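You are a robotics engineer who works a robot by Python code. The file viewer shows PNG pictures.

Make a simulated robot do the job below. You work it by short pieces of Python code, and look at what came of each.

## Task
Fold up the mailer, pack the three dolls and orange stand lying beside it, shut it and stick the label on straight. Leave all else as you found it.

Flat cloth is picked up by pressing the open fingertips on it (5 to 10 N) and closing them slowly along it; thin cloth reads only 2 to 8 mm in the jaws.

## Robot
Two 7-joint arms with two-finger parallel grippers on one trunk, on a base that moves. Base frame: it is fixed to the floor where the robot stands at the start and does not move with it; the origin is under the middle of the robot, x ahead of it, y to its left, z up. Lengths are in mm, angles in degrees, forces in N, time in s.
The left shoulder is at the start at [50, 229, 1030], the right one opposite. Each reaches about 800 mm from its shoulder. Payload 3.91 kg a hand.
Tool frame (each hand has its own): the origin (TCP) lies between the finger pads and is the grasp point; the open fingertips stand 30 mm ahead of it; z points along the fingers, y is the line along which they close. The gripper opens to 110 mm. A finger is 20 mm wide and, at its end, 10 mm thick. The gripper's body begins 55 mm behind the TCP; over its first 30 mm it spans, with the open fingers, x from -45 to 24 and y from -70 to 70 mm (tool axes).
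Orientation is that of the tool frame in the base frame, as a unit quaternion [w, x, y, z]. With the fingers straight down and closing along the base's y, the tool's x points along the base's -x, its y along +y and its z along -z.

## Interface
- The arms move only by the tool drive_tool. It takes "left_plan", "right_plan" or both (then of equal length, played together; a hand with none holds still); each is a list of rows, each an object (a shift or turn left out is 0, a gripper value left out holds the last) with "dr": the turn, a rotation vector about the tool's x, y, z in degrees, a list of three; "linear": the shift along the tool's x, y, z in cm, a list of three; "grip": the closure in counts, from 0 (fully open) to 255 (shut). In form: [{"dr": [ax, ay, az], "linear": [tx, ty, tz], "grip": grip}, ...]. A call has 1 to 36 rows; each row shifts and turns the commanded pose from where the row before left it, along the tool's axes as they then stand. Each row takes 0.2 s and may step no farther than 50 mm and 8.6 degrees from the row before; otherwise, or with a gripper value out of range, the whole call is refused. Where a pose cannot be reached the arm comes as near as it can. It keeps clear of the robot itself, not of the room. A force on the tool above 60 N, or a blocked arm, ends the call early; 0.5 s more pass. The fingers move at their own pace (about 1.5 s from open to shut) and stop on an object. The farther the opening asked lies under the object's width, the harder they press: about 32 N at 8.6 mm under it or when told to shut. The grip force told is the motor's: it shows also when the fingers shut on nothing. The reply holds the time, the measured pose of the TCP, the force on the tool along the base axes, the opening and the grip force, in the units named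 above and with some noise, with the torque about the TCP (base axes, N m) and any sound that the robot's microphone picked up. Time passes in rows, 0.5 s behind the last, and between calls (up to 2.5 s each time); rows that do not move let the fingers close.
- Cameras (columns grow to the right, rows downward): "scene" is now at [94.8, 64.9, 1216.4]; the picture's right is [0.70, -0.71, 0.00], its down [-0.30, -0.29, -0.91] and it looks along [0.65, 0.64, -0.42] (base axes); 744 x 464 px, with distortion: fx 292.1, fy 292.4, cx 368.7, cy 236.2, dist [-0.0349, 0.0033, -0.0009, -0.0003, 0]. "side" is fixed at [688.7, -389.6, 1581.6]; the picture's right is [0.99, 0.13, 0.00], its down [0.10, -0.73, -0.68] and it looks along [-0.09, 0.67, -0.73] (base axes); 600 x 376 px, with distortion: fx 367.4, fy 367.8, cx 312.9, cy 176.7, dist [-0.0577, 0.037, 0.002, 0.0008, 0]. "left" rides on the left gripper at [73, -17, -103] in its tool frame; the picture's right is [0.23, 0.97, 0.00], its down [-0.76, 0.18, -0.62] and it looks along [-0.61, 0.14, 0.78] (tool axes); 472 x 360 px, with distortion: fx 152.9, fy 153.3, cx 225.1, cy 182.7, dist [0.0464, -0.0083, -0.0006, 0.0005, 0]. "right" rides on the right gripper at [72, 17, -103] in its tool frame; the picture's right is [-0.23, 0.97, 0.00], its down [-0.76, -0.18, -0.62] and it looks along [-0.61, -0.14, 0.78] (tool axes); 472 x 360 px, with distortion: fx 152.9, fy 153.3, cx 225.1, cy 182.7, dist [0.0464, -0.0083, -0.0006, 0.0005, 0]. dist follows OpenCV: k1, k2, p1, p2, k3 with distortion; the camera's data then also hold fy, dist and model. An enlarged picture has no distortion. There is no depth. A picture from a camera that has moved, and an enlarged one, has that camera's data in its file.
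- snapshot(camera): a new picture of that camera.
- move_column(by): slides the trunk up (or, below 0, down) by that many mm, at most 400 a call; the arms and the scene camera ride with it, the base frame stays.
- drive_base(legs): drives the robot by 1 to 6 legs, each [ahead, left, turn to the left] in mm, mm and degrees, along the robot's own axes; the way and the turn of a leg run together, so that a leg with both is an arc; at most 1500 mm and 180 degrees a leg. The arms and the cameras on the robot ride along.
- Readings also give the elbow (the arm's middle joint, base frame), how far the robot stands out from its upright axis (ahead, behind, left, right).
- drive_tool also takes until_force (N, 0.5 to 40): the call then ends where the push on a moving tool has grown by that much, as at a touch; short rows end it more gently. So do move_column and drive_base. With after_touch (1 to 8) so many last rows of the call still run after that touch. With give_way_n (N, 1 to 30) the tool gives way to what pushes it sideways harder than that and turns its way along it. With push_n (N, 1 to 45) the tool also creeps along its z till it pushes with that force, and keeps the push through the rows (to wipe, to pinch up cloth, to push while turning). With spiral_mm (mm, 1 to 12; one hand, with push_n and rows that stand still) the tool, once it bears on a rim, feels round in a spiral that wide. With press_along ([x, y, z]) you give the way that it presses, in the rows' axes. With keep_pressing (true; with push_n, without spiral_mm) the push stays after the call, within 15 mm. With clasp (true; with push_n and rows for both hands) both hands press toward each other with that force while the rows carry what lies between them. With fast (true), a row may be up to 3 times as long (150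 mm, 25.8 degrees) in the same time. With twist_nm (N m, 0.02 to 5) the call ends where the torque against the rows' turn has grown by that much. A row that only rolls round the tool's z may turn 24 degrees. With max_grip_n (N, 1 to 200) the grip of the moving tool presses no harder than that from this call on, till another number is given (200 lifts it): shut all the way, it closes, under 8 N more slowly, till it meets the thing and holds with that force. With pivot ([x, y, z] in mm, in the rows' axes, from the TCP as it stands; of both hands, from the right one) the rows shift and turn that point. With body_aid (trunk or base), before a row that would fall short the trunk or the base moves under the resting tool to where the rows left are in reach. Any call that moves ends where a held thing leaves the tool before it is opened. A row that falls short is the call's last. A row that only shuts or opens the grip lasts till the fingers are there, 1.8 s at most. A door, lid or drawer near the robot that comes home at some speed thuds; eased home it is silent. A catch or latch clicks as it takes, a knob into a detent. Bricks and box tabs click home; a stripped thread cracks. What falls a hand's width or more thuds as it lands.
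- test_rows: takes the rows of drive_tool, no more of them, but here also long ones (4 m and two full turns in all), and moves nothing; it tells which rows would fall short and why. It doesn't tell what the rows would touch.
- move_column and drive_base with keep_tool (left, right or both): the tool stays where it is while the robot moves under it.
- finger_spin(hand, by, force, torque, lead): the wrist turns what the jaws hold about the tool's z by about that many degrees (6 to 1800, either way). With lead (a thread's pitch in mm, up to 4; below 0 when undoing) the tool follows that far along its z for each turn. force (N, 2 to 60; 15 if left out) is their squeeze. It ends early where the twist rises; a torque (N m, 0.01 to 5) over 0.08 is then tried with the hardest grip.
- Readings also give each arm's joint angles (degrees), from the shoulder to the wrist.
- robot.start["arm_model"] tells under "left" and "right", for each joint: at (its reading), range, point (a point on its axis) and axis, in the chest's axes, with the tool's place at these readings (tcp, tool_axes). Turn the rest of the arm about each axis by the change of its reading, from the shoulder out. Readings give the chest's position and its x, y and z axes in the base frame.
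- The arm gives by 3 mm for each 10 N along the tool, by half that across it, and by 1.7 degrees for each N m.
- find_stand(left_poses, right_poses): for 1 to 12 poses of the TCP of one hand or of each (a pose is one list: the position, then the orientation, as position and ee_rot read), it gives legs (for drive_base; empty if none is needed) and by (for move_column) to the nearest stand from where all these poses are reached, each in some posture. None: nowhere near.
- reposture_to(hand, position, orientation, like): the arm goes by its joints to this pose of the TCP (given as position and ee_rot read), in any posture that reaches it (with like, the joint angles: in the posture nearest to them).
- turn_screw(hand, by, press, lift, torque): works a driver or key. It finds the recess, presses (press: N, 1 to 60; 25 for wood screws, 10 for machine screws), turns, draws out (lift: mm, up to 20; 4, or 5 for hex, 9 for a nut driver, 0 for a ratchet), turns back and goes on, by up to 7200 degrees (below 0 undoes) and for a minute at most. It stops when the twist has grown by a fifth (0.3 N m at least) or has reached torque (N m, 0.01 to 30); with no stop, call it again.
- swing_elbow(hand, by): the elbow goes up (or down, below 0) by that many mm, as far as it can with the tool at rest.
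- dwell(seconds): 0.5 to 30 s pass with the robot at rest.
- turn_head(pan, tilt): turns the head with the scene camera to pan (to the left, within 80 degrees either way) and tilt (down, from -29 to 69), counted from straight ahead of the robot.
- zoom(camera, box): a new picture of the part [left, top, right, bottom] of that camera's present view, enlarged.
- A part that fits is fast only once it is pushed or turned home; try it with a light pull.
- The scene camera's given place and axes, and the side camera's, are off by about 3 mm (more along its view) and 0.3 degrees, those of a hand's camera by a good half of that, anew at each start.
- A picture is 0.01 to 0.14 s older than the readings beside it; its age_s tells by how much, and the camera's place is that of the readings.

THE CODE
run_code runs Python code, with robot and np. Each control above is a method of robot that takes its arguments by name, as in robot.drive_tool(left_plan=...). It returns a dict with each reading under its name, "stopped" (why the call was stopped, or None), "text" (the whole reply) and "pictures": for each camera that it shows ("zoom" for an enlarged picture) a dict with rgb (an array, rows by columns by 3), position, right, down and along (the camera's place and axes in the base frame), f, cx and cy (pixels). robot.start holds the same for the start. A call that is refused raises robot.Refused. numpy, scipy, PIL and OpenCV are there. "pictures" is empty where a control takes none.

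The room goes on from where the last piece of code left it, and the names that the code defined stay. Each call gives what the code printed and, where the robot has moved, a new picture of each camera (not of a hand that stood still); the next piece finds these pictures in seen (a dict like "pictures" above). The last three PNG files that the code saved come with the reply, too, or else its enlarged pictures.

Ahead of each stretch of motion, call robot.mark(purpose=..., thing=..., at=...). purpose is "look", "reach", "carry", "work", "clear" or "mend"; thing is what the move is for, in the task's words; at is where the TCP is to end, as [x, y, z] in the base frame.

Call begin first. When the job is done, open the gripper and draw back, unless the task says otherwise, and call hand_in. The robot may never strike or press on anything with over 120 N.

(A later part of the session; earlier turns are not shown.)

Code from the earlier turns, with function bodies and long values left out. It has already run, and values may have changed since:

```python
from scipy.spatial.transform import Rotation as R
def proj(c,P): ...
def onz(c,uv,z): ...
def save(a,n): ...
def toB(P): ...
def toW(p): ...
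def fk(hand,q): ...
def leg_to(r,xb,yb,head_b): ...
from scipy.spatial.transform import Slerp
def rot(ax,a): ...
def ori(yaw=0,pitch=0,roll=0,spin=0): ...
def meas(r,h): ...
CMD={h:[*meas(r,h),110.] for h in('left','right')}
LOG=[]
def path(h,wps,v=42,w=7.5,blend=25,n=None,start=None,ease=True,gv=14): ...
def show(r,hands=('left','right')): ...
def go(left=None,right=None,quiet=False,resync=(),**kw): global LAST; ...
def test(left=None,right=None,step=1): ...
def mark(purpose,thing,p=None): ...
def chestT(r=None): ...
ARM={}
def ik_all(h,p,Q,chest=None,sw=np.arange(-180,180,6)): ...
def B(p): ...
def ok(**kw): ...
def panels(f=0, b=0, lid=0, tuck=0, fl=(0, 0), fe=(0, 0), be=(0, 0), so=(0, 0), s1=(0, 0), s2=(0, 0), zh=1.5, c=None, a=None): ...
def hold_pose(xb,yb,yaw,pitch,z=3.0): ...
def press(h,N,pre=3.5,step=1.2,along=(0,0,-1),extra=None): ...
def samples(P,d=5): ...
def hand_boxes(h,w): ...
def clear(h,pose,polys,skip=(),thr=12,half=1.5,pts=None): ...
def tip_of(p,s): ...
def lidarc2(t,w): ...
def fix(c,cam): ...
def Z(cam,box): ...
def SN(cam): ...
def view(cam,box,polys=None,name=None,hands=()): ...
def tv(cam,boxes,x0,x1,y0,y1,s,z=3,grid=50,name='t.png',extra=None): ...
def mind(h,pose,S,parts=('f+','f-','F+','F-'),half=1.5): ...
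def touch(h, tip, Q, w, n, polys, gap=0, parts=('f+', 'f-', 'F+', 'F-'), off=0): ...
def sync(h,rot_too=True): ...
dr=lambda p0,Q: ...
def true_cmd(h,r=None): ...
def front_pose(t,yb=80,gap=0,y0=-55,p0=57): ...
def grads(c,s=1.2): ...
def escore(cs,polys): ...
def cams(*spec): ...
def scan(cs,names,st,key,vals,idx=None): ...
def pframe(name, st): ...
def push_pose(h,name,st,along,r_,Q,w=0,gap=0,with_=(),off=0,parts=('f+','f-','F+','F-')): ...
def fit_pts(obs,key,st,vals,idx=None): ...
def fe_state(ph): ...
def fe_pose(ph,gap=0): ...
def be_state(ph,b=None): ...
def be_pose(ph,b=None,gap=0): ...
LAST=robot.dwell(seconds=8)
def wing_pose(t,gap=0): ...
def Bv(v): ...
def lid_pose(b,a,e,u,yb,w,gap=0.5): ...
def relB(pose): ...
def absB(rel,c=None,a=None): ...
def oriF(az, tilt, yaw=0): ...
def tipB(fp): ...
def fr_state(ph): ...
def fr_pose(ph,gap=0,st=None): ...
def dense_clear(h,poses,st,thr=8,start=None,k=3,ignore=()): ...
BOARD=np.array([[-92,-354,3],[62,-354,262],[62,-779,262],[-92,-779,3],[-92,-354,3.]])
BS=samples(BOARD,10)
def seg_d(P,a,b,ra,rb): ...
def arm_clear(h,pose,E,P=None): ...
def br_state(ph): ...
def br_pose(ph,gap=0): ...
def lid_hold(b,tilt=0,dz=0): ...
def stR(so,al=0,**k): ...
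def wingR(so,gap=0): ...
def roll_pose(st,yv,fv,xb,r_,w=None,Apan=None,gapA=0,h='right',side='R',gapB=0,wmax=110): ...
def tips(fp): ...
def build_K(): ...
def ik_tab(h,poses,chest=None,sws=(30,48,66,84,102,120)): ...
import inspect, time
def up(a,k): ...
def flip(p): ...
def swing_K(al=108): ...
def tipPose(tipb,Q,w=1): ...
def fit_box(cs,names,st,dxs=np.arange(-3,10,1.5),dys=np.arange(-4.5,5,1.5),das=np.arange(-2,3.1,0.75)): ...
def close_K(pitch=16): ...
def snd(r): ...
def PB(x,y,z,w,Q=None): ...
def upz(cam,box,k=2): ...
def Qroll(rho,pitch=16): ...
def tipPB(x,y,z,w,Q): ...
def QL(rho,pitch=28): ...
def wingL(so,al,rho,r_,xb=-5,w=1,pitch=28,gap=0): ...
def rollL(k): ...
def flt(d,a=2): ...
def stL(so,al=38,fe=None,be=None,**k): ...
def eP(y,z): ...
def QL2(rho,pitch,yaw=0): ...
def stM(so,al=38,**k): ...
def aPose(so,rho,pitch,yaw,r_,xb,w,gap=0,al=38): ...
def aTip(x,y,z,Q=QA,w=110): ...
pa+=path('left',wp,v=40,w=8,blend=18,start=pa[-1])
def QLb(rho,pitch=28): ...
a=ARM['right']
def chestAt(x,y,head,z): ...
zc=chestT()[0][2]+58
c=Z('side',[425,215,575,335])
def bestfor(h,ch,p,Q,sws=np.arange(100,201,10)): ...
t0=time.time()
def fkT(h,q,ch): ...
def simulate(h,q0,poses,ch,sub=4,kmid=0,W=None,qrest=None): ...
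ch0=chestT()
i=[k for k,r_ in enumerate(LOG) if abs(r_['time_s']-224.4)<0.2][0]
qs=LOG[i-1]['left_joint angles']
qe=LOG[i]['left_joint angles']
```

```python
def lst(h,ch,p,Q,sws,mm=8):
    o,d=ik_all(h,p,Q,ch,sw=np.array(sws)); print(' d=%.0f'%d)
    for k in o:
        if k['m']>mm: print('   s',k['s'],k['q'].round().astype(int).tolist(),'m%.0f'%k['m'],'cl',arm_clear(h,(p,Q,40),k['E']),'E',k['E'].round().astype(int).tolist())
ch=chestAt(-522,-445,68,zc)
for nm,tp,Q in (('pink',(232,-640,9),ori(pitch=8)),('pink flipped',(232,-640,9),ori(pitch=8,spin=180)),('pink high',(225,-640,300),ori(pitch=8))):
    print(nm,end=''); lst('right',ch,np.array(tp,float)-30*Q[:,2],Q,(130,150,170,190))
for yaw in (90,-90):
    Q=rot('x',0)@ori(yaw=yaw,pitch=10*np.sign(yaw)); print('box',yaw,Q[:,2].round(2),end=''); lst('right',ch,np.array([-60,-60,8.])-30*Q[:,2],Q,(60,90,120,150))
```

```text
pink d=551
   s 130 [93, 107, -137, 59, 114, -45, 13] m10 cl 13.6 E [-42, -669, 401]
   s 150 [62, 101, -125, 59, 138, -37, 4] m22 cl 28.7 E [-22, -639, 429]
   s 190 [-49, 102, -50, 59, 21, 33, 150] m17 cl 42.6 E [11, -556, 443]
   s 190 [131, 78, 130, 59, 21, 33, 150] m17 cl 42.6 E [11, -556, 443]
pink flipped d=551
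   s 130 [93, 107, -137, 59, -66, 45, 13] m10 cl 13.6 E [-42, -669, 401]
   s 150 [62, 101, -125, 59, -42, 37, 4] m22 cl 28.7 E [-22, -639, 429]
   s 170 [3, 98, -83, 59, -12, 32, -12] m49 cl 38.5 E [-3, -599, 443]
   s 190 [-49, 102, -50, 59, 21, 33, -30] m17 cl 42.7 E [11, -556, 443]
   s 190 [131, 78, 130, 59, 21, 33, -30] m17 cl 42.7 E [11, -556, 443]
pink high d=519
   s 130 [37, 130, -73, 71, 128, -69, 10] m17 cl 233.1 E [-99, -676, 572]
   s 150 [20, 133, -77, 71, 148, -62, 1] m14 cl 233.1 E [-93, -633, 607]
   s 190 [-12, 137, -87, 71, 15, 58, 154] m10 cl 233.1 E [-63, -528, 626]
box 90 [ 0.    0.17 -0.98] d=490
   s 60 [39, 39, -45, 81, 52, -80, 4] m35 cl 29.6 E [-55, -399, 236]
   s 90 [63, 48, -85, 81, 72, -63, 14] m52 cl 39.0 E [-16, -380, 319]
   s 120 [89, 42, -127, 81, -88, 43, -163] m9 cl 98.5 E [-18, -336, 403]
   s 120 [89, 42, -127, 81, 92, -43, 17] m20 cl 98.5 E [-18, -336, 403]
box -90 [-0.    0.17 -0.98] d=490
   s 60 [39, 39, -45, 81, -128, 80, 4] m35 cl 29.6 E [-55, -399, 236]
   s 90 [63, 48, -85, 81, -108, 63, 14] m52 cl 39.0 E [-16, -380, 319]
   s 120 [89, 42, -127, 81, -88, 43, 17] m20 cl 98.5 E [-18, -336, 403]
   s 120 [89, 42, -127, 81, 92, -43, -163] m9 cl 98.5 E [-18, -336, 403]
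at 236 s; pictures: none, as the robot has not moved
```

```python
for r_ in LOG:
    if r_['stopped']: print(r_['time_s'],r_['stopped'])
cz=Z('scene',[600,300,744,464]); print('root',[toB(onz(cz,uv,0)).round() for uv in ([381,295],[383,340],[430,370],[488,405])])
sync('left',rot_too=False); sync('right',rot_too=False); CMD['left'][2]=9.5; CMD['right'][2]=9.5
print(CMD['left'][0].round(1),CMD['right'][0].round(1))
pL,QL_=meas(LAST,'left')[0],CMD['left'][1]; pR,QR_=meas(LAST,'right')[0],CMD['right'][1]
l1=[(pL+[0,1.5,0],QL_,18),(pL+[0,1.5,3],QL_,28)]
l1+=path('left',[(pL+[-5,2,85],QL_,28),(pL+[-90,25,110],QL_,28)],v=40,start=l1[-1],blend=20)
relR=relB((pR+[0,0,1.5],QR_,9.5)); cNew=np.array([-90,-75.,0]); aNew=0.
r1=[(CMD['right'][0],QR_,9.5)]*3+[(pR+[0,0,-3],QR_,9.5),(pR+[0,0,1.5],QR_,9.5)]
r1+=[r1[-1]]*(len(l1)-2-len(r1)) if len(l1)-2>len(r1) else []
endR=absB(relR,cNew,aNew); r1+=path('right',[endR],v=28,start=r1[-1])
print(len(l1),len(r1),endR[0].round()); print(ok(left=l1+[l1[-1]]*(len(r1)-len(l1)),right=r1))
print(simulate('right',LAST['right_joint angles'],r1,chestT(),kmid=0.012)[-1].round())
```

```text
18.1 stopped in row 9 (right hand): the force on the tool changed by as much as was asked; the commanded pose now lies on the row's line, as far along as the tool got
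24.0 stopped in row 4 (right hand): the force on the tool changed by as much as was asked; the commanded pose now lies on the row's line, as far along as the tool got
57.2 stopped in row 3 (right hand): the force on the tool changed by as much as was asked; the commanded pose now lies on the row's line, as far along as the tool got
69.2 stopped in row 3 (right hand): the force on the tool changed by as much as was asked; the commanded pose now lies on the row's line, as far along as the tool got
74.7 stopped in row 4 (right hand): the force on the tool changed by as much as was asked; the commanded pose now lies on the row's line, as far along as the tool got
80.2 stopped in row 4 (right hand): the force on the tool changed by as much as was asked; the commanded pose now lies on the row's line, as far along as the tool got
89.7 stopped in row 6 (left hand): the force on the tool changed by as much as was asked; the commanded pose now lies on the row's line, as far along as the tool got
root [array([ -252., -1170.,  -861.]), array([ -310., -1137.,  -861.]), array([ -349., -1184.,  -861.]), array([ -392., -1241.,  -861.])]
[-38.9 203.6  23.6] [-27.7 -23.3  31.4]
8 14 [ -74. -191.   41.]
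test 14 rows, step 1 : every row is in reach
True
[  47.   30.  -73.  113.   25.  -91. -109.]
at 236 s; pictures: scene, side, 537_zoom.png
```

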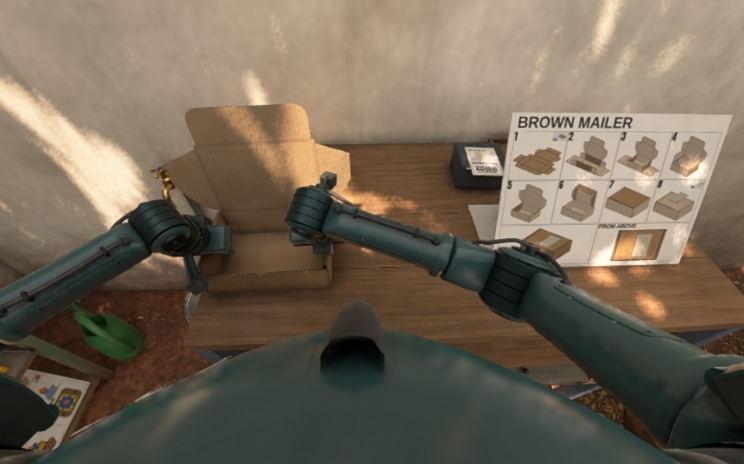

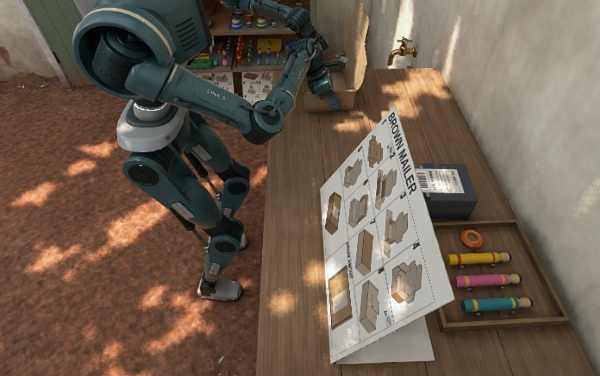

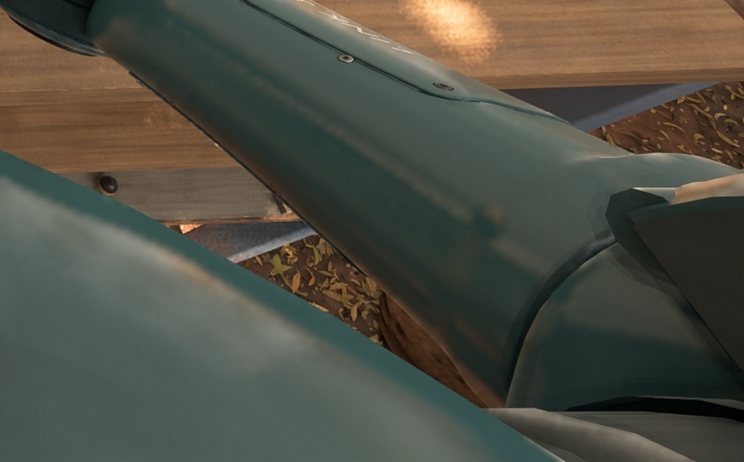

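```python
l1[0]=(pL+[0,0,0],QL_,18); l1[1]=(pL+[0,0.5,3],QL_,28)
mark('carry','mailer',endR[0])
r=go(left=l1,right=r1); print('stopped',r['stopped']); snd(r)
cB=cNew.copy(); aB=aNew
ST=dict(f=85,b=86,lid=0,fl=(10,0),fe=(90,90),be=(90,90),so=(90,90),s1=(89,88),s2=(92,93))
cs=cams(('scene',[230,190,440,320]),('side',[270,60,380,170]))
print(fit_box(cs,['base','soR','soL','front'],ST,dxs=np.arange(-6,7,2),dys=np.arange(-6,7,2),das=np.arange(-3,3.1,1)))
view('scene',[220,100,470,320],panels(**ST),'a.png'); save(Z('scene',[250,220,330,310])['rgb'],'b.png')
```

```text
t 240.1 stopped: None
 left: p [-133.6  231.4  141.1] -cmd [-3.7  1.7 -2.4] rot err [-0.1 -0.2 -0.1] F [ 0.2  0.8 -0.2] T [-0.01  0.   -0.03] w 28.4 gf 0.0 q [22, 84, -32, 138, 53, -75, 61] elb [-417.  446.  325.]
 right: p [ -72.1 -190.3   42.5] -cmd [2.3 0.2 1.2] rot err [ 0.3 -1.4  0.8] F [0.4 3.2 5.5] T [ 0.25  0.58 -0.16] w 10.3 gf 5.1 q [46, 30, -70, 113, 26, -92, -110] elb [-275. -464.  172.]
  | left joints allow a turn about the tool's z of: [230.0, -150.0]
  | right joints allow a turn about the tool's z of: [170.0, -120.0]
  | stops so far: 1
stopped None
[[106.3   6.    2.   -2. ]
 [101.1   6.   -6.   -2. ]
 [101.1   6.   -4.   -3. ]
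 [100.    6.    4.   -2. ]]
at 240 s; pictures: scene, right, left, side, a.png, b.png
```

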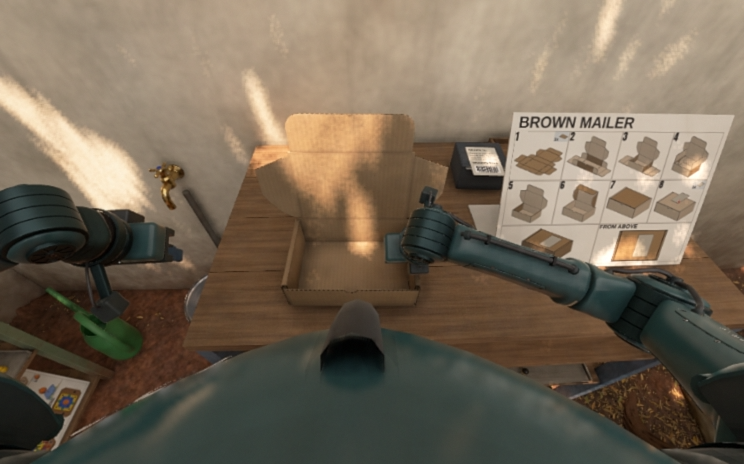

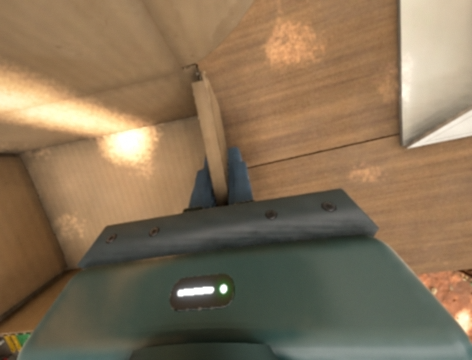

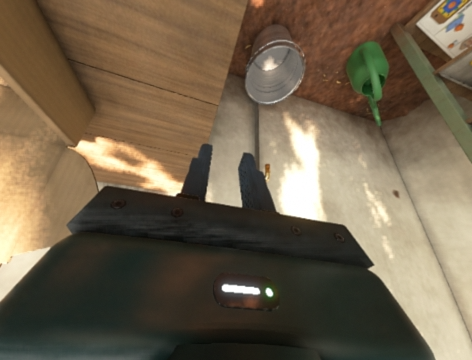

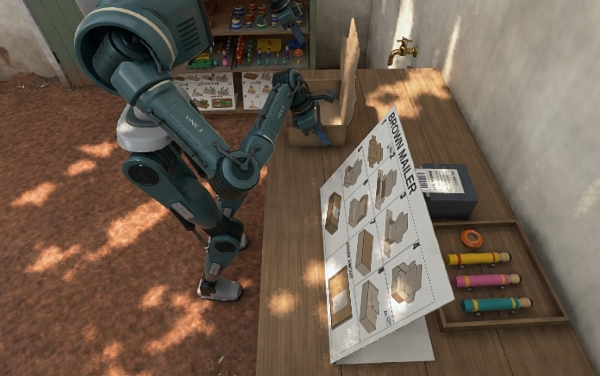

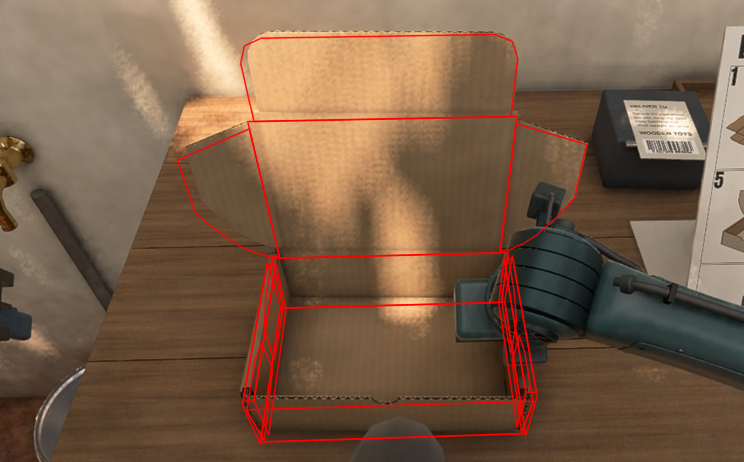

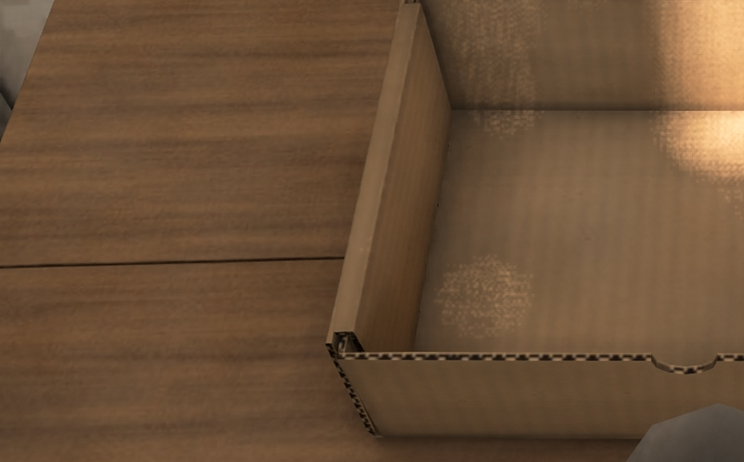

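```python
cs=cams(('scene',[230,190,440,320]),('side',[270,60,380,170]),('right',[0,0,330,260]))
cB=np.array([-82.,-74,0]); aB=-2.
f_=fit_box(cs,['base','soR','soL','front','inL'],ST,dxs=np.arange(-4,7,1.5),dys=np.arange(-4,5,1.5),das=np.arange(-1.5,1.6,0.75)); print(f_)
cB=cB+[f_[0,1],f_[0,2],0]; aB+=f_[0,3]; print(cB,aB)
def boxpts(x0,x1,y0,y1,z0,z1,d=12):
    xs,ys,zs=[np.linspace(a,b,max(2,int((b-a)/d)+1)) for a,b in((x0,x1),(y0,y1),(z0,z1))]
    G=np.array(np.meshgrid(xs,ys,zs)).reshape(3,-1).T
    return G[(G[:,2]==z1)|(G[:,0]==x0)|(G[:,0]==x1)|(G[:,1]==y0)|(G[:,1]==y1)]
OBS={'board':BS,'disp':boxpts(115,268,-472,-352,0,78)}
def armc(h,q,ch,P=None):
    p,Q,pts,_=fkT(h,q,ch); P=BS if P is None else P
    return min(arm_clear(h,(p,Q,0),pts[3],P),round(seg_d(P,pts[1],pts[3],60,58),1))
def marg(h,q): rg=ARM[h]['rg']; return np.minimum(q-rg[:,0],rg[:,1]-q).min()
def tipT(x,y,z,Q,w): return (np.array([x,y,z],float)-30*Q[:,2],Q,w)
QT=ori(pitch=8,spin=180)
def QBx(lean=0,lat=6): return rot('z',aB)@rot('y',-lean)@ori(yaw=-90,pitch=-lat)
def trip(y,bx,by,lean):
    Qb=QBx(lean); sl=Slerp([0,1],R.from_matrix([QT,Qb])); S=lambda s: sl(s).as_matrix(); b=B([bx,by,0])
    return [tipT(232,y,9,QT,36),tipT(226,y,120,QT,36),tipT(200,min(-470,y+110),290,S(.15),36),tipT(70,-370,318,S(.5),36),tipT(-70,-240,300,S(.9),36),tipT(b[0]-25,b[1]-15,150,Qb,36),tipT(b[0],b[1],8,Qb,36)]
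for head in (60,66,72):
    ch=chestAt(-530,-445,head,zc)
    o,d=ik_all('right',*tipT(232,-588,9,QT,0)[:2],ch,sw=np.array([170])); q=[k['q'] for k in o if k['q'][5]>0 and abs(k['q'][0])<100][0]
    print('head',head,q.round())
    ys=(-588,-640,-691)
    for n,(bx,by,lean) in enumerate(((38,-15,18),(-1,-28,4),(-40,-15,0))):
        w=trip(ys[n],bx,by,lean); fw=path('right',w[1:],v=45,blend=60,start=w[0])
        qs=simulate('right',q,fw,ch,sub=2,kmid=0.012); s='  fwd %d rows: clear %.0f marg %.0f qbox %s'%(len(fw),min(armc('right',k,ch) for k in qs),min(marg('right',k) for k in qs),qs[-1].round()); q=qs[-1]
        if n<2:
            w2=trip(ys[n+1],bx,by,lean)[::-1]; bw=path('right',w2[1:],v=45,blend=60,start=w2[0])
            qs=simulate('right',q,bw,ch,sub=2,kmid=0.012); q=qs[-1]; s+=' | back: clear %.0f marg %.0f q %s'%(min(armc('right',k,ch) for k in qs),min(marg('right',k) for k in qs),q.round())
        print(s)
```

```text
[[163.5   0.5   0.5  -0.8]
 [159.5  -1.    0.5  -0.8]
 [159.4  -1.    0.5   0. ]
 [159.    0.5  -1.   -1.5]]
[-81.5 -73.5   0. ] -2.8
head 60 [-63. 109. -17.  60. -15.  31.  -0.]
  fwd 25 rows: clear 53 marg -44 qbox [-75. 190.  -6.  80. -25.  15.   5.] | back: clear 25 marg -44 q [-32.  94. -28.  56. -43.  39.   7.]
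  fwd 25 rows: clear 44 marg -29 qbox [-73. 176.   8.  83. -29.  19.  -3.] | back: clear 20 marg -29 q [ -2.  92. -62.  50. -34.  41.  -4.]
  fwd 26 rows: clear 38 marg -29 qbox [-74. 176.  13.  82. -31.  21.   0.]
head 66 [-42. 102. -38.  61. -14.  31.  -3.]
  fwd 25 rows: clear 54 marg -42 qbox [-74. 188. -12.  86. -15.   9.  -2.] | back: clear 33 marg -42 q [ -6.  97. -70.  56. -20.  35.  -7.]
  fwd 25 rows: clear 48 marg -25 qbox [-71. 172.   3.  89. -25.  14.  -5.] | back: clear 27 marg -25 q [  19.   94. -100.   48.   -9.   39.  -19.]
  fwd 26 rows: clear 42 marg -24 qbox [-72. 171.   9.  89. -31.  17.   2.]
head 72 [  3.  99. -84.  60. -13.  31.  -7.]
  fwd 25 rows: clear 53 marg -35 qbox [-73. 182. -13.  92. -26.   5.   9.] | back: clear 35 marg -36 q [  28.   97. -113.   54.   -4.   35.  -18.]
  fwd 25 rows: clear 48 marg -19 qbox [-69. 165.  -1.  95. -33.  10.   3.] | back: clear 27 marg -19 q [  63.   96. -155.   45.    7.   40.  -29.]
  fwd 26 rows: clear 41 marg -18 qbox [-69. 165.   5.  95. -36.  12.   6.]
at 240 s; pictures: 546_zoom.png, 547_zoom.png, 548_zoom.png
```

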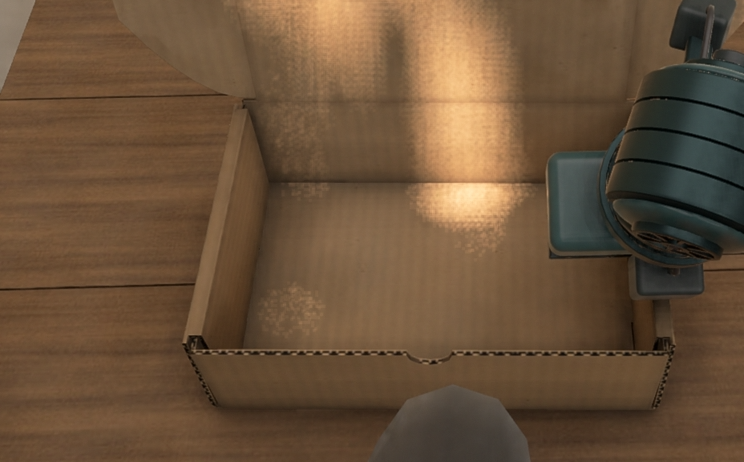

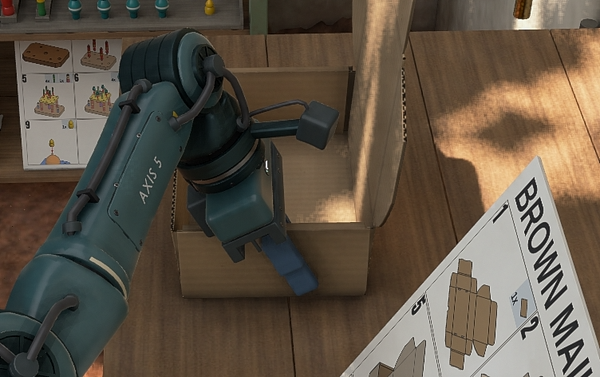

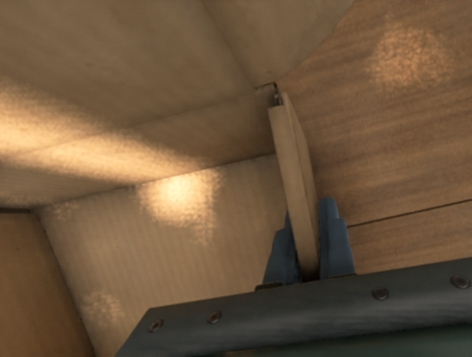

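```python
def swivel(h,q,ch):
    p,Q,pts,_=fkT(h,q,ch); S,E,W=pts[1],pts[3],pts[5]; u=(W-S)/np.linalg.norm(W-S); dn=np.array([0,0,-1.]); dn-=u*(dn@u); dn/=np.linalg.norm(dn)
    e=E-S; e-=u*(e@u); a=np.degrees(np.arctan2(np.cross(dn,e)@u,dn@e)); return (a if h=='left' else -a)%360
def cyc(head,sw0,km=0.012,verbose=True,ax=-530):
    ch=chestAt(ax,-445,head,zc)
    o,d=ik_all('right',*tipT(232,-588,9,QT,0)[:2],ch,sw=np.array([sw0])); qq=[k['q'] for k in o if k['q'][5]>0 and k['q'][2]<0]
    if not qq: print(head,sw0,'none'); return
    q=qq[0]; s='head %d sw %d km %.3f %s'%(head,sw0,km,q.round())
    ys=(-588,-640,-691,-691)
    for n,(bx,by,lean) in enumerate(((38,-15,18),(-1,-28,4),(-40,-15,0))):
        w=trip(ys[n],bx,by,lean); fw=path('right',w[1:],v=45,blend=60,start=w[0])
        qs=simulate('right',q,fw,ch,sub=2,kmid=km); q=qs[-1]; s+='\n  fwd cl %.0f m %.0f qbox %s'%(min(armc('right',k,ch) for k in qs),min(marg('right',k) for k in qs),q.round())
        if n<2:
            w2=trip(ys[n+1],bx,by,lean)[::-1]; bw=path('right',w2[1:],v=45,blend=60,start=w2[0])
            qs=simulate('right',q,bw,ch,sub=2,kmid=km); q=qs[-1]; s+=' | back cl %.0f m %.0f sw %.0f q %s'%(min(armc('right',k,ch) for k in qs),min(marg('right',k) for k in qs),swivel('right',q,ch),q.round())
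    print(s)
for head,sw in((60,140),(66,140),(66,150),(72,150),(72,160)):
    cyc(head,sw)
cyc(66,150,0.); cyc(66,150,0.03)
```

```text
head 60 sw 140 km 0.012 [-51.  94.  -2.  60. -58.  41.  21.]
  fwd cl 42 m -37 qbox [-75. 184.   2.  80. -52.  19.  25.] | back cl 22 m -37 sw 144 q [ -8.  93. -48.  56. -50.  40.  10.]
  fwd cl 40 m -25 qbox [-74. 172.  12.  83. -42.  21.   7.] | back cl 20 m -25 sw 152 q [  7.  92. -71.  50. -36.  41.  -4.]
  fwd cl 37 m -27 qbox [-75. 174.  16.  82. -39.  23.   6.]
head 66 sw 140 km 0.012 [  61.   96. -114.   61.  -58.   40.   18.]
  fwd cl 34 m -10 qbox [  45.   41.  -61.   86. -141.   85.   18.] | back cl 24 m -6 sw 147 q [  64.   98. -123.   56.  -45.   39.    5.]
  fwd cl 36 m -11 qbox [-77. 151.  28.  89. -80.  32.  31.] | back cl 23 m -7 sw 161 q [  60.   96. -132.   48.  -22.   40.  -13.]
  fwd cl 36 m -12 qbox [-75. 159.  22.  89. -64.  26.  24.]
head 66 sw 150 km 0.012 [ 13.  96. -75.  61. -45.  36.  13.]
  fwd cl 46 m -28 qbox [-73. 175.   3.  86. -70.  19.  40.] | back cl 30 m -28 sw 158 q [ 24.  96. -93.  56. -30.  36.  -2.]
  fwd cl 44 m -17 qbox [-72. 164.  11.  89. -54.  19.  18.] | back cl 26 m -17 sw 167 q [  37.   95. -115.   48.  -14.   39.  -17.]
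  fwd cl 40 m -19 qbox [-73. 166.  14.  89. -48.  20.  14.]
head 72 sw 150 km 0.012 [  61.  101. -123.   60.  -44.   36.    9.]
  fwd cl 42 m -8 qbox [-74. 152.  18.  92. -99.  34.  52.] | back cl 27 m -4 sw 156 q [  68.  102. -136.   54.  -31.   37.   -4.]
  fwd cl 40 m -5 qbox [-70. 152.  12.  95. -74.  21.  33.] | back cl 19 m -7 sw 158 q [  85.  104. -154.   45.  -25.   42.  -15.]
  fwd cl 35 m -12 qbox [-70. 159.  10.  95. -55.  16.  22.]
head 72 sw 160 km 0.012 [  35.   99. -107.   60.  -30.   33.    2.]
  fwd cl 49 m -26 qbox [-71. 173.  -5.  92. -74.  12.  49.] | back cl 32 m -26 sw 166 q [  51.   99. -128.   54.  -18.   36.  -11.]
  fwd cl 45 m -13 qbox [-69. 160.   5.  95. -57.  14.  22.] | back cl 23 m -13 sw 167 q [  78.  101. -156.   45.  -12.   41.  -20.]
  fwd cl 38 m -15 qbox [-70. 162.   7.  95. -46.  14.  14.]
head 66 sw 150 km 0.000 [ 13.  96. -75.  61. -45.  36.  13.]
  fwd cl 46 m -25 qbox [-73. 172.   6.  86. -75.  21.  42.] | back cl 29 m -25 sw 156 q [ 30.  96. -98.  56. -32.  36.  -1.]
  fwd cl 43 m -12 qbox [-73. 159.  17.  89. -67.  24.  25.] | back cl 24 m -12 sw 163 q [  52.   95. -127.   48.  -19.   39.  -14.]
  fwd cl 37 m -11 qbox [-75. 158.  24.  89. -67.  27.  26.]
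head 66 sw 150 km 0.030 [ 13.  96. -75.  61. -45.  36.  13.]
  fwd cl 46 m -31 qbox [-73. 178.  -0.  86. -63.  16.  36.] | back cl 31 m -31 sw 159 q [ 18.  96. -88.  56. -28.  36.  -3.]
  fwd cl 45 m -20 qbox [-71. 167.   8.  89. -45.  17.  11.] | back cl 26 m -20 sw 169 q [  29.   94. -109.   48.  -11.   39.  -18.]
  fwd cl 41 m -22 qbox [-72. 169.  11.  89. -39.  18.   8.]
at 240 s; pictures: none, as the robot has not moved
```

```python
def pick(h,pose,ch,sw,pred):
    o,d=ik_all(h,pose[0],pose[1],ch,sw=np.array([sw])); o=[k for k in o if pred(k['q'])]
    return max(o,key=lambda k:k['m'])['q'] if o else None
def doll_pts(p,Q): return np.array([p+21*Q[:,2]+Q[:,0]*t for t in np.linspace(-75,75,11)])
def jpath(h,q1,q2,ch,n=21,pn=None):
    res=dict(z=1e9,arm=1e9,dev=0,hand={},doll=1e9); a,b=fkT(h,q1,ch)[0],fkT(h,q2,ch)[0]; P=[]
    S=np.concatenate([samples(v,8) for v in pn.values()]+[BS])
    for s in np.linspace(0,1,n):
        q=q1+(q2-q1)*s; p,Q,_,_=fkT(h,q,ch); P.append((p+30*Q[:,2]).round())
        res['z']=min(res['z'],(p+30*Q[:,2])[2]); res['arm']=min(res['arm'],armc(h,q,ch,S)); res['dev']=max(res['dev'],seg_d(p[None],a,b,0,0))
        res['doll']=min(res['doll'],np.linalg.norm(doll_pts(p,Q)[:,None]-S[None],axis=2).min()-12)
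        for k,v in clear(h,(p,Q,30),pn,thr=50,pts=OBS).items(): res['hand'][k]=min(v,res['hand'].get(k,99))
    res['hand']=min(res['hand'].items(),key=lambda x:x[1]) if res['hand'] else None
    return {k:(round(v) if isinstance(v,(float,np.floating)) else v) for k,v in res.items()},np.array(P)
ch=chestAt(-530,-445,68,zc); pnB=panels(**ST)
good=lambda q:q[5]>0 and q[2]<0
for zt in (240,300):
  for sw1 in (150,170):
    hi=tipT(215,-625,zt,QT,36); q1=pick('right',hi,ch,sw1,good)
    dn=path('right',[tipT(232,-640,120,QT,36),tipT(232,-640,9,QT,36)],v=45,start=hi); qs=simulate('right',q1,dn,ch,sub=2,kmid=.012)
    print('zt',zt,'sw',sw1,q1.round(),'->',qs[-1].round(),'cl',min(armc('right',k,ch) for k in qs),'m',round(min(marg('right',k) for k in qs)))
    for end in ((-110,-130,300),(-120,-110,220)):
      for sw2 in (90,):
        e=tipT(*end,QBx(4),24); q2=pick('right',e,ch,sw2,lambda q:q[5]>0 and q[0]>0)
        if q2 is None: print('   ',end,sw2,'none'); continue
        res,P=jpath('right',q1,q2,ch,pn=pnB); print('   ',end,sw2,q2.round(),res,P[4::4].astype(int).tolist())
```

```text
zt 240 sw 150 [ 21. 129. -78.  76. -35.  53.   5.] -> [  28.   97. -102.   56.  -23.   35.   -6.] cl 31.7 m 20
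    (-110, -130, 300) 90 [107.  58. -93. 109. -84.  95.  31.] {'z': 107, 'arm': 19, 'dev': 164, 'hand': ('conn:board', -11.4), 'doll': -10} [[134, -513, 135], [54, -382, 107], [-16, -268, 139], [-69, -185, 208], [-110, -130, 300]]
    (-120, -110, 220) 90 [ 93.  56. -90. 109. -94.  89.  33.] {'z': 78, 'arm': -5, 'dev': 155, 'hand': ('cam:tuck', -19.8), 'doll': -9} [[136, -525, 126], [56, -403, 80], [-13, -287, 90], [-70, -189, 140], [-120, -110, 220]]
zt 240 sw 170 [  3. 131. -80.  76. -10.  48. -10.] -> [  2.  97. -82.  56. -13.  34. -12.] cl 34.2 m 18
    (-110, -130, 300) 90 [107.  58. -93. 109. -84.  95.  31.] {'z': 88, 'arm': -15, 'dev': 189, 'hand': ('neck:board', -17.9), 'doll': -9} [[110, -535, 123], [16, -406, 88], [-53, -291, 118], [-91, -200, 189], [-110, -130, 300]]
    (-120, -110, 220) 90 [ 93.  56. -90. 109. -94.  89.  33.] {'z': 58, 'arm': -26, 'dev': 184, 'hand': ('wrist:board', -26.1), 'doll': -8} [[110, -549, 114], [15, -432, 61], [-54, -316, 68], [-93, -208, 121], [-120, -110, 220]]
zt 300 sw 150 [ 19. 134. -75.  73. -32.  61.   3.] -> [  26.   97. -100.   56.  -22.   35.   -7.] cl 31.9 m 15
    (-110, -130, 300) 90 [107.  58. -93. 109. -84.  95.  31.] {'z': 127, 'arm': 33, 'dev': 176, 'hand': ('conn:board', -12.3), 'doll': -10} [[141, -534, 175], [63, -406, 128], [-6, -286, 147], [-63, -193, 209], [-110, -130, 300]]
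    (-120, -110, 220) 90 [ 93.  56. -90. 109. -94.  89.  33.] {'z': 93, 'arm': 2, 'dev': 170, 'hand': ('cam:tuck', -23.5), 'doll': -8} [[143, -545, 166], [67, -426, 101], [-3, -305, 98], [-63, -197, 141], [-120, -110, 220]]
zt 300 sw 170 [  3. 136. -79.  73.  -9.  56. -10.] -> [  2.  97. -82.  56. -13.  34. -12.] cl 34.3 m 13
    (-110, -130, 300) 90 [107.  58. -93. 109. -84.  95.  31.] {'z': 106, 'arm': 0, 'dev': 203, 'hand': ('neck:board', -21.0), 'doll': -7} [[118, -557, 164], [28, -433, 108], [-41, -310, 124], [-83, -209, 190], [-110, -130, 300]]
    (-120, -110, 220) 90 [ 93.  56. -90. 109. -94.  89.  33.] {'z': 72, 'arm': -21, 'dev': 200, 'hand': ('body:flR', -21.8), 'doll': -9} [[118, -570, 155], [27, -458, 82], [-40, -336, 76], [-84, -218, 122], [-120, -110, 220]]
at 240 s; pictures: none, as the robot has not moved
```

```python
ch0=chestT(); qn=np.array(LAST['right_joint angles']); _,_,pts,_=fkT('right',qn,ch0); print(pts.round())
c=Z('scene',[390,180,700,370]); im=c['rgb'].copy()
import cv2
E_,W_=pts[3],pts[5]; E2=pts[4]; cam=toB(c['position'])
for t in np.linspace(0,1,11):
    m=W_+(E2-W_)*t; n=np.cross(E2-W_,m-cam); n/=np.linalg.norm(n)
    for rr,col in((30,(0,255,0)),(40,(255,0,0))):
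        for sg in(1,-1):
            uv=proj(c,toW((m+sg*rr*n)[None]))[0]; cv2.circle(im,tuple(int(v) for v in uv),2,col,-1)
save(up(im,2),'a.png')
def armc2(q,ch,P=BS):
    p,Q,pts,_=fkT('right',q,ch); W,E=pts[5],pts[3]; E5=pts[4]
    return min(seg_d(P,W,W+1e-3,48,48),seg_d(P,W,W+(E5-W)*.55,32,34),seg_d(P,W+(E5-W)*.55,E5,38,44),seg_d(P,E5,E,50,55))
for head in (40,46,52,58,64):
  for ay in (-450,):
    ch=chestAt(-528,ay,head,zc); s='head %d'%head
    for nm,(x,y) in dict(stand=(244,-533),yel=(232,-588),teal=(232,-691)).items():
        best=(-99,)
        for lean in (0,5,10,15):
            Q=ori(pitch=lean,spin=180); p=tipT(x,y,10,Q,0)[0]
            o,d=ik_all('right',p,Q,ch,sw=np.arange(100,165,5))
            for k in o:
                q=k['q']
                if q[0]>60 and q[1]<86 and q[2]<0 and np.minimum(q-ARM['right']['rg'][:,0],ARM['right']['rg'][:,1]-q)[:4].min()>2 and q[5]>0:
                    cl=armc2(q,ch)
                    if cl>best[0]: best=(cl,lean,k['s'],d,q)
        s+=' | %s '%nm+('none' if len(best)==1 else 'cl%.0f lean%d s%d d%.0f %s'%(*best[:4],best[4][:3].round().astype(int).tolist()))
    print(s)
```

```text
[[-471. -252.  361.]
 [-473. -317.  361.]
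 [-416. -364.  305.]
 [-272. -460.  172.]
 [-227. -374.  176.]
 [-164. -183.  210.]
 [-137. -185.  162.]]
head 40 | stand cl18 lean10 s140 d584 [85, 47, -139] | yel cl22 lean5 s145 d587 [86, 51, -144] | teal cl13 lean5 s145 d595 [81, 59, -139]
head 46 | stand cl30 lean5 s145 d586 [86, 53, -144] | yel cl27 lean5 s140 d574 [88, 62, -141] | teal cl20 lean5 s145 d586 [84, 70, -141]
head 52 | stand cl35 lean5 s140 d574 [88, 65, -141] | yel cl36 lean0 s145 d582 [87, 68, -144] | teal cl26 lean0 s155 d597 [77, 73, -144]
head 58 | stand cl41 lean0 s145 d583 [86, 70, -143] | yel cl37 lean0 s140 d575 [85, 79, -138] | teal cl29 lean0 s155 d594 [70, 81, -137]
head 64 | stand cl41 lean0 s140 d577 [81, 81, -134] | yel none | teal none
at 240 s; pictures: a.png
```

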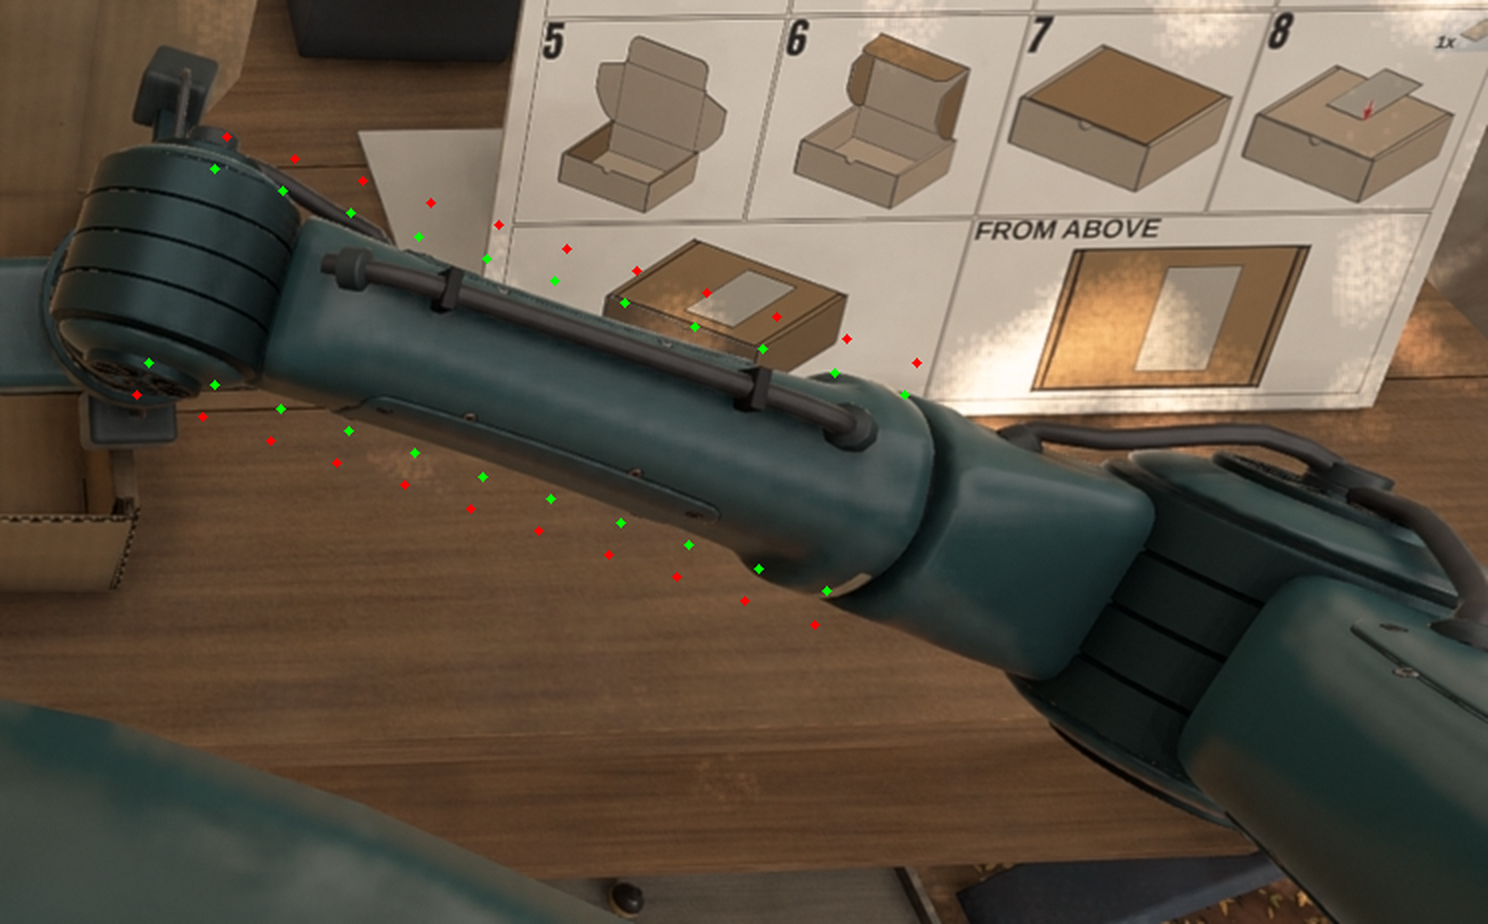

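```python
QT=ori(pitch=3)
def QBx(lean=0,lat=5): return rot('z',aB)@rot('y',-lean)@ori(yaw=90,pitch=lat)
def trip(y,bx,by,lean,Q0=None,x=232):
    Q0=QT if Q0 is None else Q0
    Qb=QBx(lean); sl=Slerp([0,1],R.from_matrix([Q0,Qb])); S=lambda s: sl(s).as_matrix(); b=B([bx,by,0])
    return [tipT(x,y,10,Q0,36),tipT(x-3,y,120,Q0,36),tipT(205,min(-480,y+90),285,S(.12),36),tipT(70,-400,318,S(.5),36),tipT(-80,-260,290,S(.9),36),tipT(b[0]-22,b[1]-15,150,Qb,36),tipT(b[0],b[1],8,Qb,36)]
Sall=np.concatenate([samples(v,10) for v in pnB.values()]+[BS])
def cyc(head,sw0,km=0.012,ax=-530,ay=-448):
    ch=chestAt(ax,ay,head,zc)
    q=pick('right',tipT(232,-588,10,QT,0),ch,sw0,lambda q:q[5]<0 and q[2]<0 and q[0]>0)
    if q is None: print(head,sw0,'none'); return
    s='head %d sw %d km %.3f %s'%(head,sw0,km,q.round())
    ys=(-588,-640,-691,-691)
    for n,(bx,by,lean) in enumerate(((38,-15,18),(-1,-28,4),(-40,-15,0))):
        w=trip(ys[n],bx,by,lean); fw=path('right',w[1:],v=45,blend=60,start=w[0])
        qs=simulate('right',q,fw,ch,sub=2,kmid=km); q=qs[-1]; s+='\n  fwd cl %.0f m %.0f qbox %s'%(min(armc2(k,ch,Sall) for k in qs),min(marg('right',k) for k in qs),q.round())
        if n<2:
            w2=trip(ys[n+1],bx,by,lean)[::-1]; bw=path('right',w2[1:],v=45,blend=60,start=w2[0])
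            qs=simulate('right',q,bw,ch,sub=2,kmid=km); q=qs[-1]; s+=' | back cl %.0f m %.0f sw %.0f q %s'%(min(armc2(k,ch,Sall) for k in qs),min(marg('right',k) for k in qs),swivel('right',q,ch),q.round())
    print(s)
for head,sw in((50,140),(54,140),(58,140),(61,135)): cyc(head,sw)
cyc(56,140,0.); cyc(56,140,0.03)
```

```text
head 50 sw 140 km 0.012 [  87.   68. -140.   47.  130.  -51.   16.]
  fwd cl 43 m 6 qbox [  79.   16. -113.   65.   70.  -63.   23.] | back cl 11 m 11 sw 123 q [  63.   75. -101.   44.  113.  -57.   13.]
  fwd cl 25 m 8 qbox [ 64.  21. -83.  68.  64. -75.  12.] | back cl 0 m 4 sw 117 q [ 43.  76. -75.  38. 109. -61.   5.]
  fwd cl 16 m 0 qbox [ 57.  16. -70.  68.  56. -81.  10.]
head 54 sw 140 km 0.012 [  89.   74. -142.   50.  129.  -50.   16.]
  fwd cl 44 m 5 qbox [  77.   23. -109.   70.   66.  -66.   25.] | back cl 19 m 8 sw 130 q [  64.   81. -107.   46.  119.  -54.   12.]
  fwd cl 32 m 8 qbox [ 62.  28. -81.  74.  62. -75.  14.] | back cl 13 m 5 sw 131 q [ 45.  82. -90.  40. 123. -56.   2.]
  fwd cl 28 m 2 qbox [ 55.  22. -68.  73.  56. -82.  12.]
head 58 sw 140 km 0.012 [  93.   81. -146.   52.  128.  -49.   15.]
  fwd cl 43 m 3 qbox [  74.   30. -103.   76.   61.  -69.   27.] | back cl 26 m 7 sw 136 q [  67.   86. -116.   48.  126.  -51.    9.]
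  fwd cl 37 m 8 qbox [ 60.  34. -78.  79.  61. -76.  16.] | back cl 24 m 5 sw 144 q [  52.   86. -108.   41.  137.  -52.   -3.]
  fwd cl 37 m 4 qbox [ 53.  28. -67.  78.  57. -82.  15.]
head 61 sw 135 km 0.012 [  80.   87. -128.   53.  122.  -50.   16.]
  fwd cl 40 m 6 qbox [ 64.  35. -87.  79.  52. -76.  24.] | back cl 30 m 2 sw 141 q [  61.   89. -114.   48.  131.  -50.    6.]
  fwd cl 41 m 6 qbox [ 53.  37. -69.  82.  56. -80.  16.] | back cl 29 m 3 sw 152 q [  56.   88. -120.   41.  147.  -50.   -7.]
  fwd cl 42 m 3 qbox [ 50.  32. -63.  82.  55. -83.  16.]
head 56 sw 140 km 0.000 [  91.   78. -144.   51.  129.  -49.   16.]
  fwd cl 45 m 2 qbox [  86.   22. -124.   73.   75.  -58.   30.] | back cl 39 m -28 sw 156 q [  99.   76. -166.   47.  150.  -46.    1.]
  fwd cl 51 m -71 qbox [ 102.    7. -159.   76.  130.  -29.   10.] | back cl 4 m -82 sw 119 q [ 181.   99. -214.   40.  110.  -60.    4.]
  fwd cl 27 m -81 qbox [ 102.    4. -159.   76.  138.  -29.    6.]
head 56 sw 140 km 0.030 [  91.   78. -144.   51.  129.  -49.   16.]
  fwd cl 43 m 6 qbox [ 64.  27. -86.  73.  51. -77.  20.] | back cl 16 m -3 sw 125 q [ 37.  84. -76.  47. 114. -56.  12.]
  fwd cl 31 m -6 qbox [ 49.  27. -59.  76.  48. -85.   9.] | back cl 15 m -10 sw 132 q [ 31.  84. -77.  40. 125. -55.   1.]
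  fwd cl 32 m -8 qbox [ 48.  22. -56.  76.  48. -87.  10.]
at 240 s; pictures: none, as the robot has not moved
```

```python
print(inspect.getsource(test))
ch0=chestT(); chP=chestAt(-530,-448,59,zc)
def leanQ(Q,az,t): return rot([np.sin(np.radians(az)),-np.cos(np.radians(az)),0],t)@Q
def reChest(pose,cfrom,cto):
    M=cto[1]@cfrom[1].T; return (cto[0]+M@(pose[0]-cfrom[0]),M@pose[1],pose[2])
DP=tipT(-20,-300,305,leanQ(ori(yaw=90),35,30),64)
dp0=reChest(DP,chP,ch0); print(dp0[0].round(),dp0[1].round(2))
sync('right',rot_too=False); CMD['right'][2]=9.5
pR,QR_=meas(LAST,'right')[0],CMD['right'][1]
r1=[(pR+[0,0,0.5],QR_,19),(pR+[0,0,4],QR_,28)]
mid1=(pR+[-8,-3,85],QR_,30)
Qa=Slerp([0,1],R.from_matrix([QR_,dp0[1]])); print(np.degrees(R.from_matrix(dp0[1]@QR_.T).as_rotvec()).round())
r1+=path('right',[mid1,(np.array([-110,-290,215.]),Qa(0.5).as_matrix(),46),dp0],v=40,w=8.2,blend=30,start=r1[-1])
qs=simulate('right',LAST['right_joint angles'],r1,ch0,sub=2,kmid=.012); print(len(r1),qs[::4].round(),qs[-1].round(),min(armc2(k,ch0) for k in qs))
out={}
for p in r1[3:]:
    for k,v in clear('right',p,pnB,thr=25,pts=OBS).items(): out[k]=min(v,out.get(k,99))
print(out); t=test(right=r1); print(t['text'])
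```

```text
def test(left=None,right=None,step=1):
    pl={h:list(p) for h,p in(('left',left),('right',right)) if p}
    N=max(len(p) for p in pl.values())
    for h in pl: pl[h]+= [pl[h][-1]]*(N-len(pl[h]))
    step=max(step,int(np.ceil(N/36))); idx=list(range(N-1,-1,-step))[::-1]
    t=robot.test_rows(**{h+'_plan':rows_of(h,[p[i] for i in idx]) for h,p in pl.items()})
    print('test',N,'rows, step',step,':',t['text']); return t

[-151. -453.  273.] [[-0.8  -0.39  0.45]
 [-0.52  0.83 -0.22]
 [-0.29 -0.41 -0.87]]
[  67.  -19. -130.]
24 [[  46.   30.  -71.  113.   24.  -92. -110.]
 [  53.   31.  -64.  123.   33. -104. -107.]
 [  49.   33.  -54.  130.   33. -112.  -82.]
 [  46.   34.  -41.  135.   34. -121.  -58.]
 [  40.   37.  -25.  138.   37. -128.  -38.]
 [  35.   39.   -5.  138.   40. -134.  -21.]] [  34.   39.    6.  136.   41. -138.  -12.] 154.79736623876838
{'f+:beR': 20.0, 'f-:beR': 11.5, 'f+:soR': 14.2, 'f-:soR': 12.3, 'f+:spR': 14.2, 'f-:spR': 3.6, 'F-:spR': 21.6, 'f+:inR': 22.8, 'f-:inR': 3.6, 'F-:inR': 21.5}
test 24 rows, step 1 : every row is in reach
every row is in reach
at 240 s; pictures: scene, side
```

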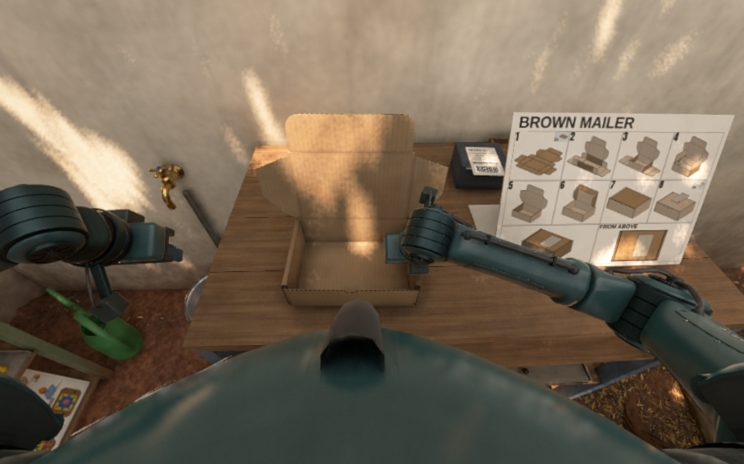

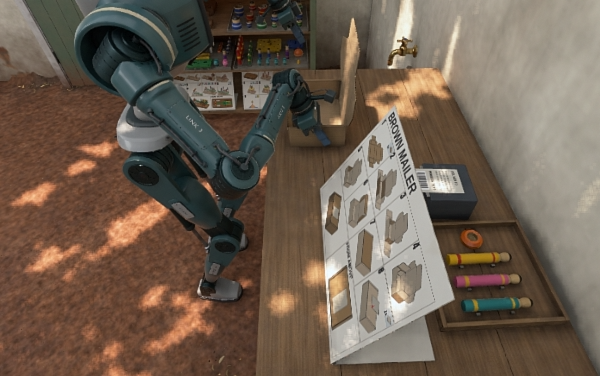

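```python
DP=tipT(70,-350,315,leanQ(ori(yaw=90),25,28),64)
dp0=reChest(DP,chP,ch0); print(dp0[0].round())
r1=[(pR+[0,0,0.5],QR_,19),(pR+[0,0,4],QR_,28),(pR+[-1,0,22],QR_,28),(pR+[-2,0,50],QR_,28),(pR+[-3,-1,78],QR_,28)]
Qa=Slerp([0,1],R.from_matrix([QR_,dp0[1]]))
r1+=path('right',[(np.array([-95,-250,170.]),Qa(0.2).as_matrix(),36),(np.array([-105,-420,235.]),Qa(0.65).as_matrix(),50),dp0],v=42,w=8.3,blend=40,start=r1[-1],ease=False)
qs=simulate('right',LAST['right_joint angles'],r1,ch0,sub=2,kmid=.012); print(len(r1),qs[::4].round(),qs[-1].round(),min(armc2(k,ch0) for k in qs))
out={}
for p in r1[5:]:
    for k,v in clear('right',p,pnB,thr=30,pts=OBS).items(): out[k]=min(v,out.get(k,99))
print(out)
if ok(right=r1) and min(out.values(),default=99)>8:
    mark('clear','mailer',dp0[0])
    r=go(right=r1); print('stopped',r['stopped']); snd(r)
    if not r['stopped']:
        mark('reach','orange stand',[244,-533,40])
        r=robot.move_column(by=float(int(r['trunk travel left (down, up)'][1])-2)); LAST=r; LOG.append(r); print('stopped',r['stopped'],r['trunk travel left (down, up)'],chestT()[0].round())
        for h in('left','right'): w_=CMD[h][2]; sync(h); CMD[h][2]=w_
        show(r)
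```

```text
[-149. -554.  283.]
23 [[  46.   30.  -71.  113.   24.  -92. -110.]
 [  53.   29.  -66.  120.   33. -102. -110.]
 [  49.   37.  -53.  131.   35. -112.  -85.]
 [  43.   46.  -36.  134.   39. -115.  -63.]
 [  36.   54.  -18.  133.   46. -116.  -43.]
 [  26.   60.    5.  128.   53. -119.  -25.]] [  23.   60.   15.  123.   54. -122.  -18.] 154.79736623876838
{'f-:spR': 30.0, 'f-:inR': 29.9}
test 23 rows, step 1 : every row is in reach
t 245.2 stopped: None
 left: p [-133.4  231.5  141.4] -cmd [-3.5  1.8 -2.1] rot err [-0.1 -0.3 -0.2] F [-0.   0.5 -0.4] T [ 0.01 -0.   -0.02] w 28.4 gf 0.0 q [22, 84, -32, 138, 53, -76, 61] elb [-417.  446.  325.]
 right: p [-147.9 -556.7  282.8] -cmd [ 1.1 -2.6 -0.5] rot err [-0.2  0.2  0.2] F [-0.9 -0.3 -0.9] T [-0.04  0.03  0.01] w 63.2 gf 0.1 q [39, 97, -24, 123, 78, -87, -2] elb [-487. -625.  394.]
  | right joints allow a turn about the tool's z of: [170.0, -170.0]
  | stops so far: 1
stopped None
stopped None [-501.0, 2.0] [-514.  -88.  419.]
t 246.4 stopped: None
 left: p [-131.   230.8  198.9] -cmd [0. 0. 0.] rot err [0. 0. 0.] F [0.5 0.1 0.1] T [-0.   -0.01  0.03] w 28.4 gf 0.1 q [22, 84, -33, 138, 52, -75, 61] elb [-415.  446.  382.]
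 right: p [-148.7 -554.3  340.1] -cmd [0. 0. 0.] rot err [0. 0. 0.] F [ 0.9 -0.9  0.5] T [-0.   -0.02  0.01] w 63.2 gf 0.0 q [44, 96, -28, 123, 78, -88, -3] elb [-488. -629.  451.]
  | stops so far: 1
at 246 s; pictures: scene, right, left, side
```

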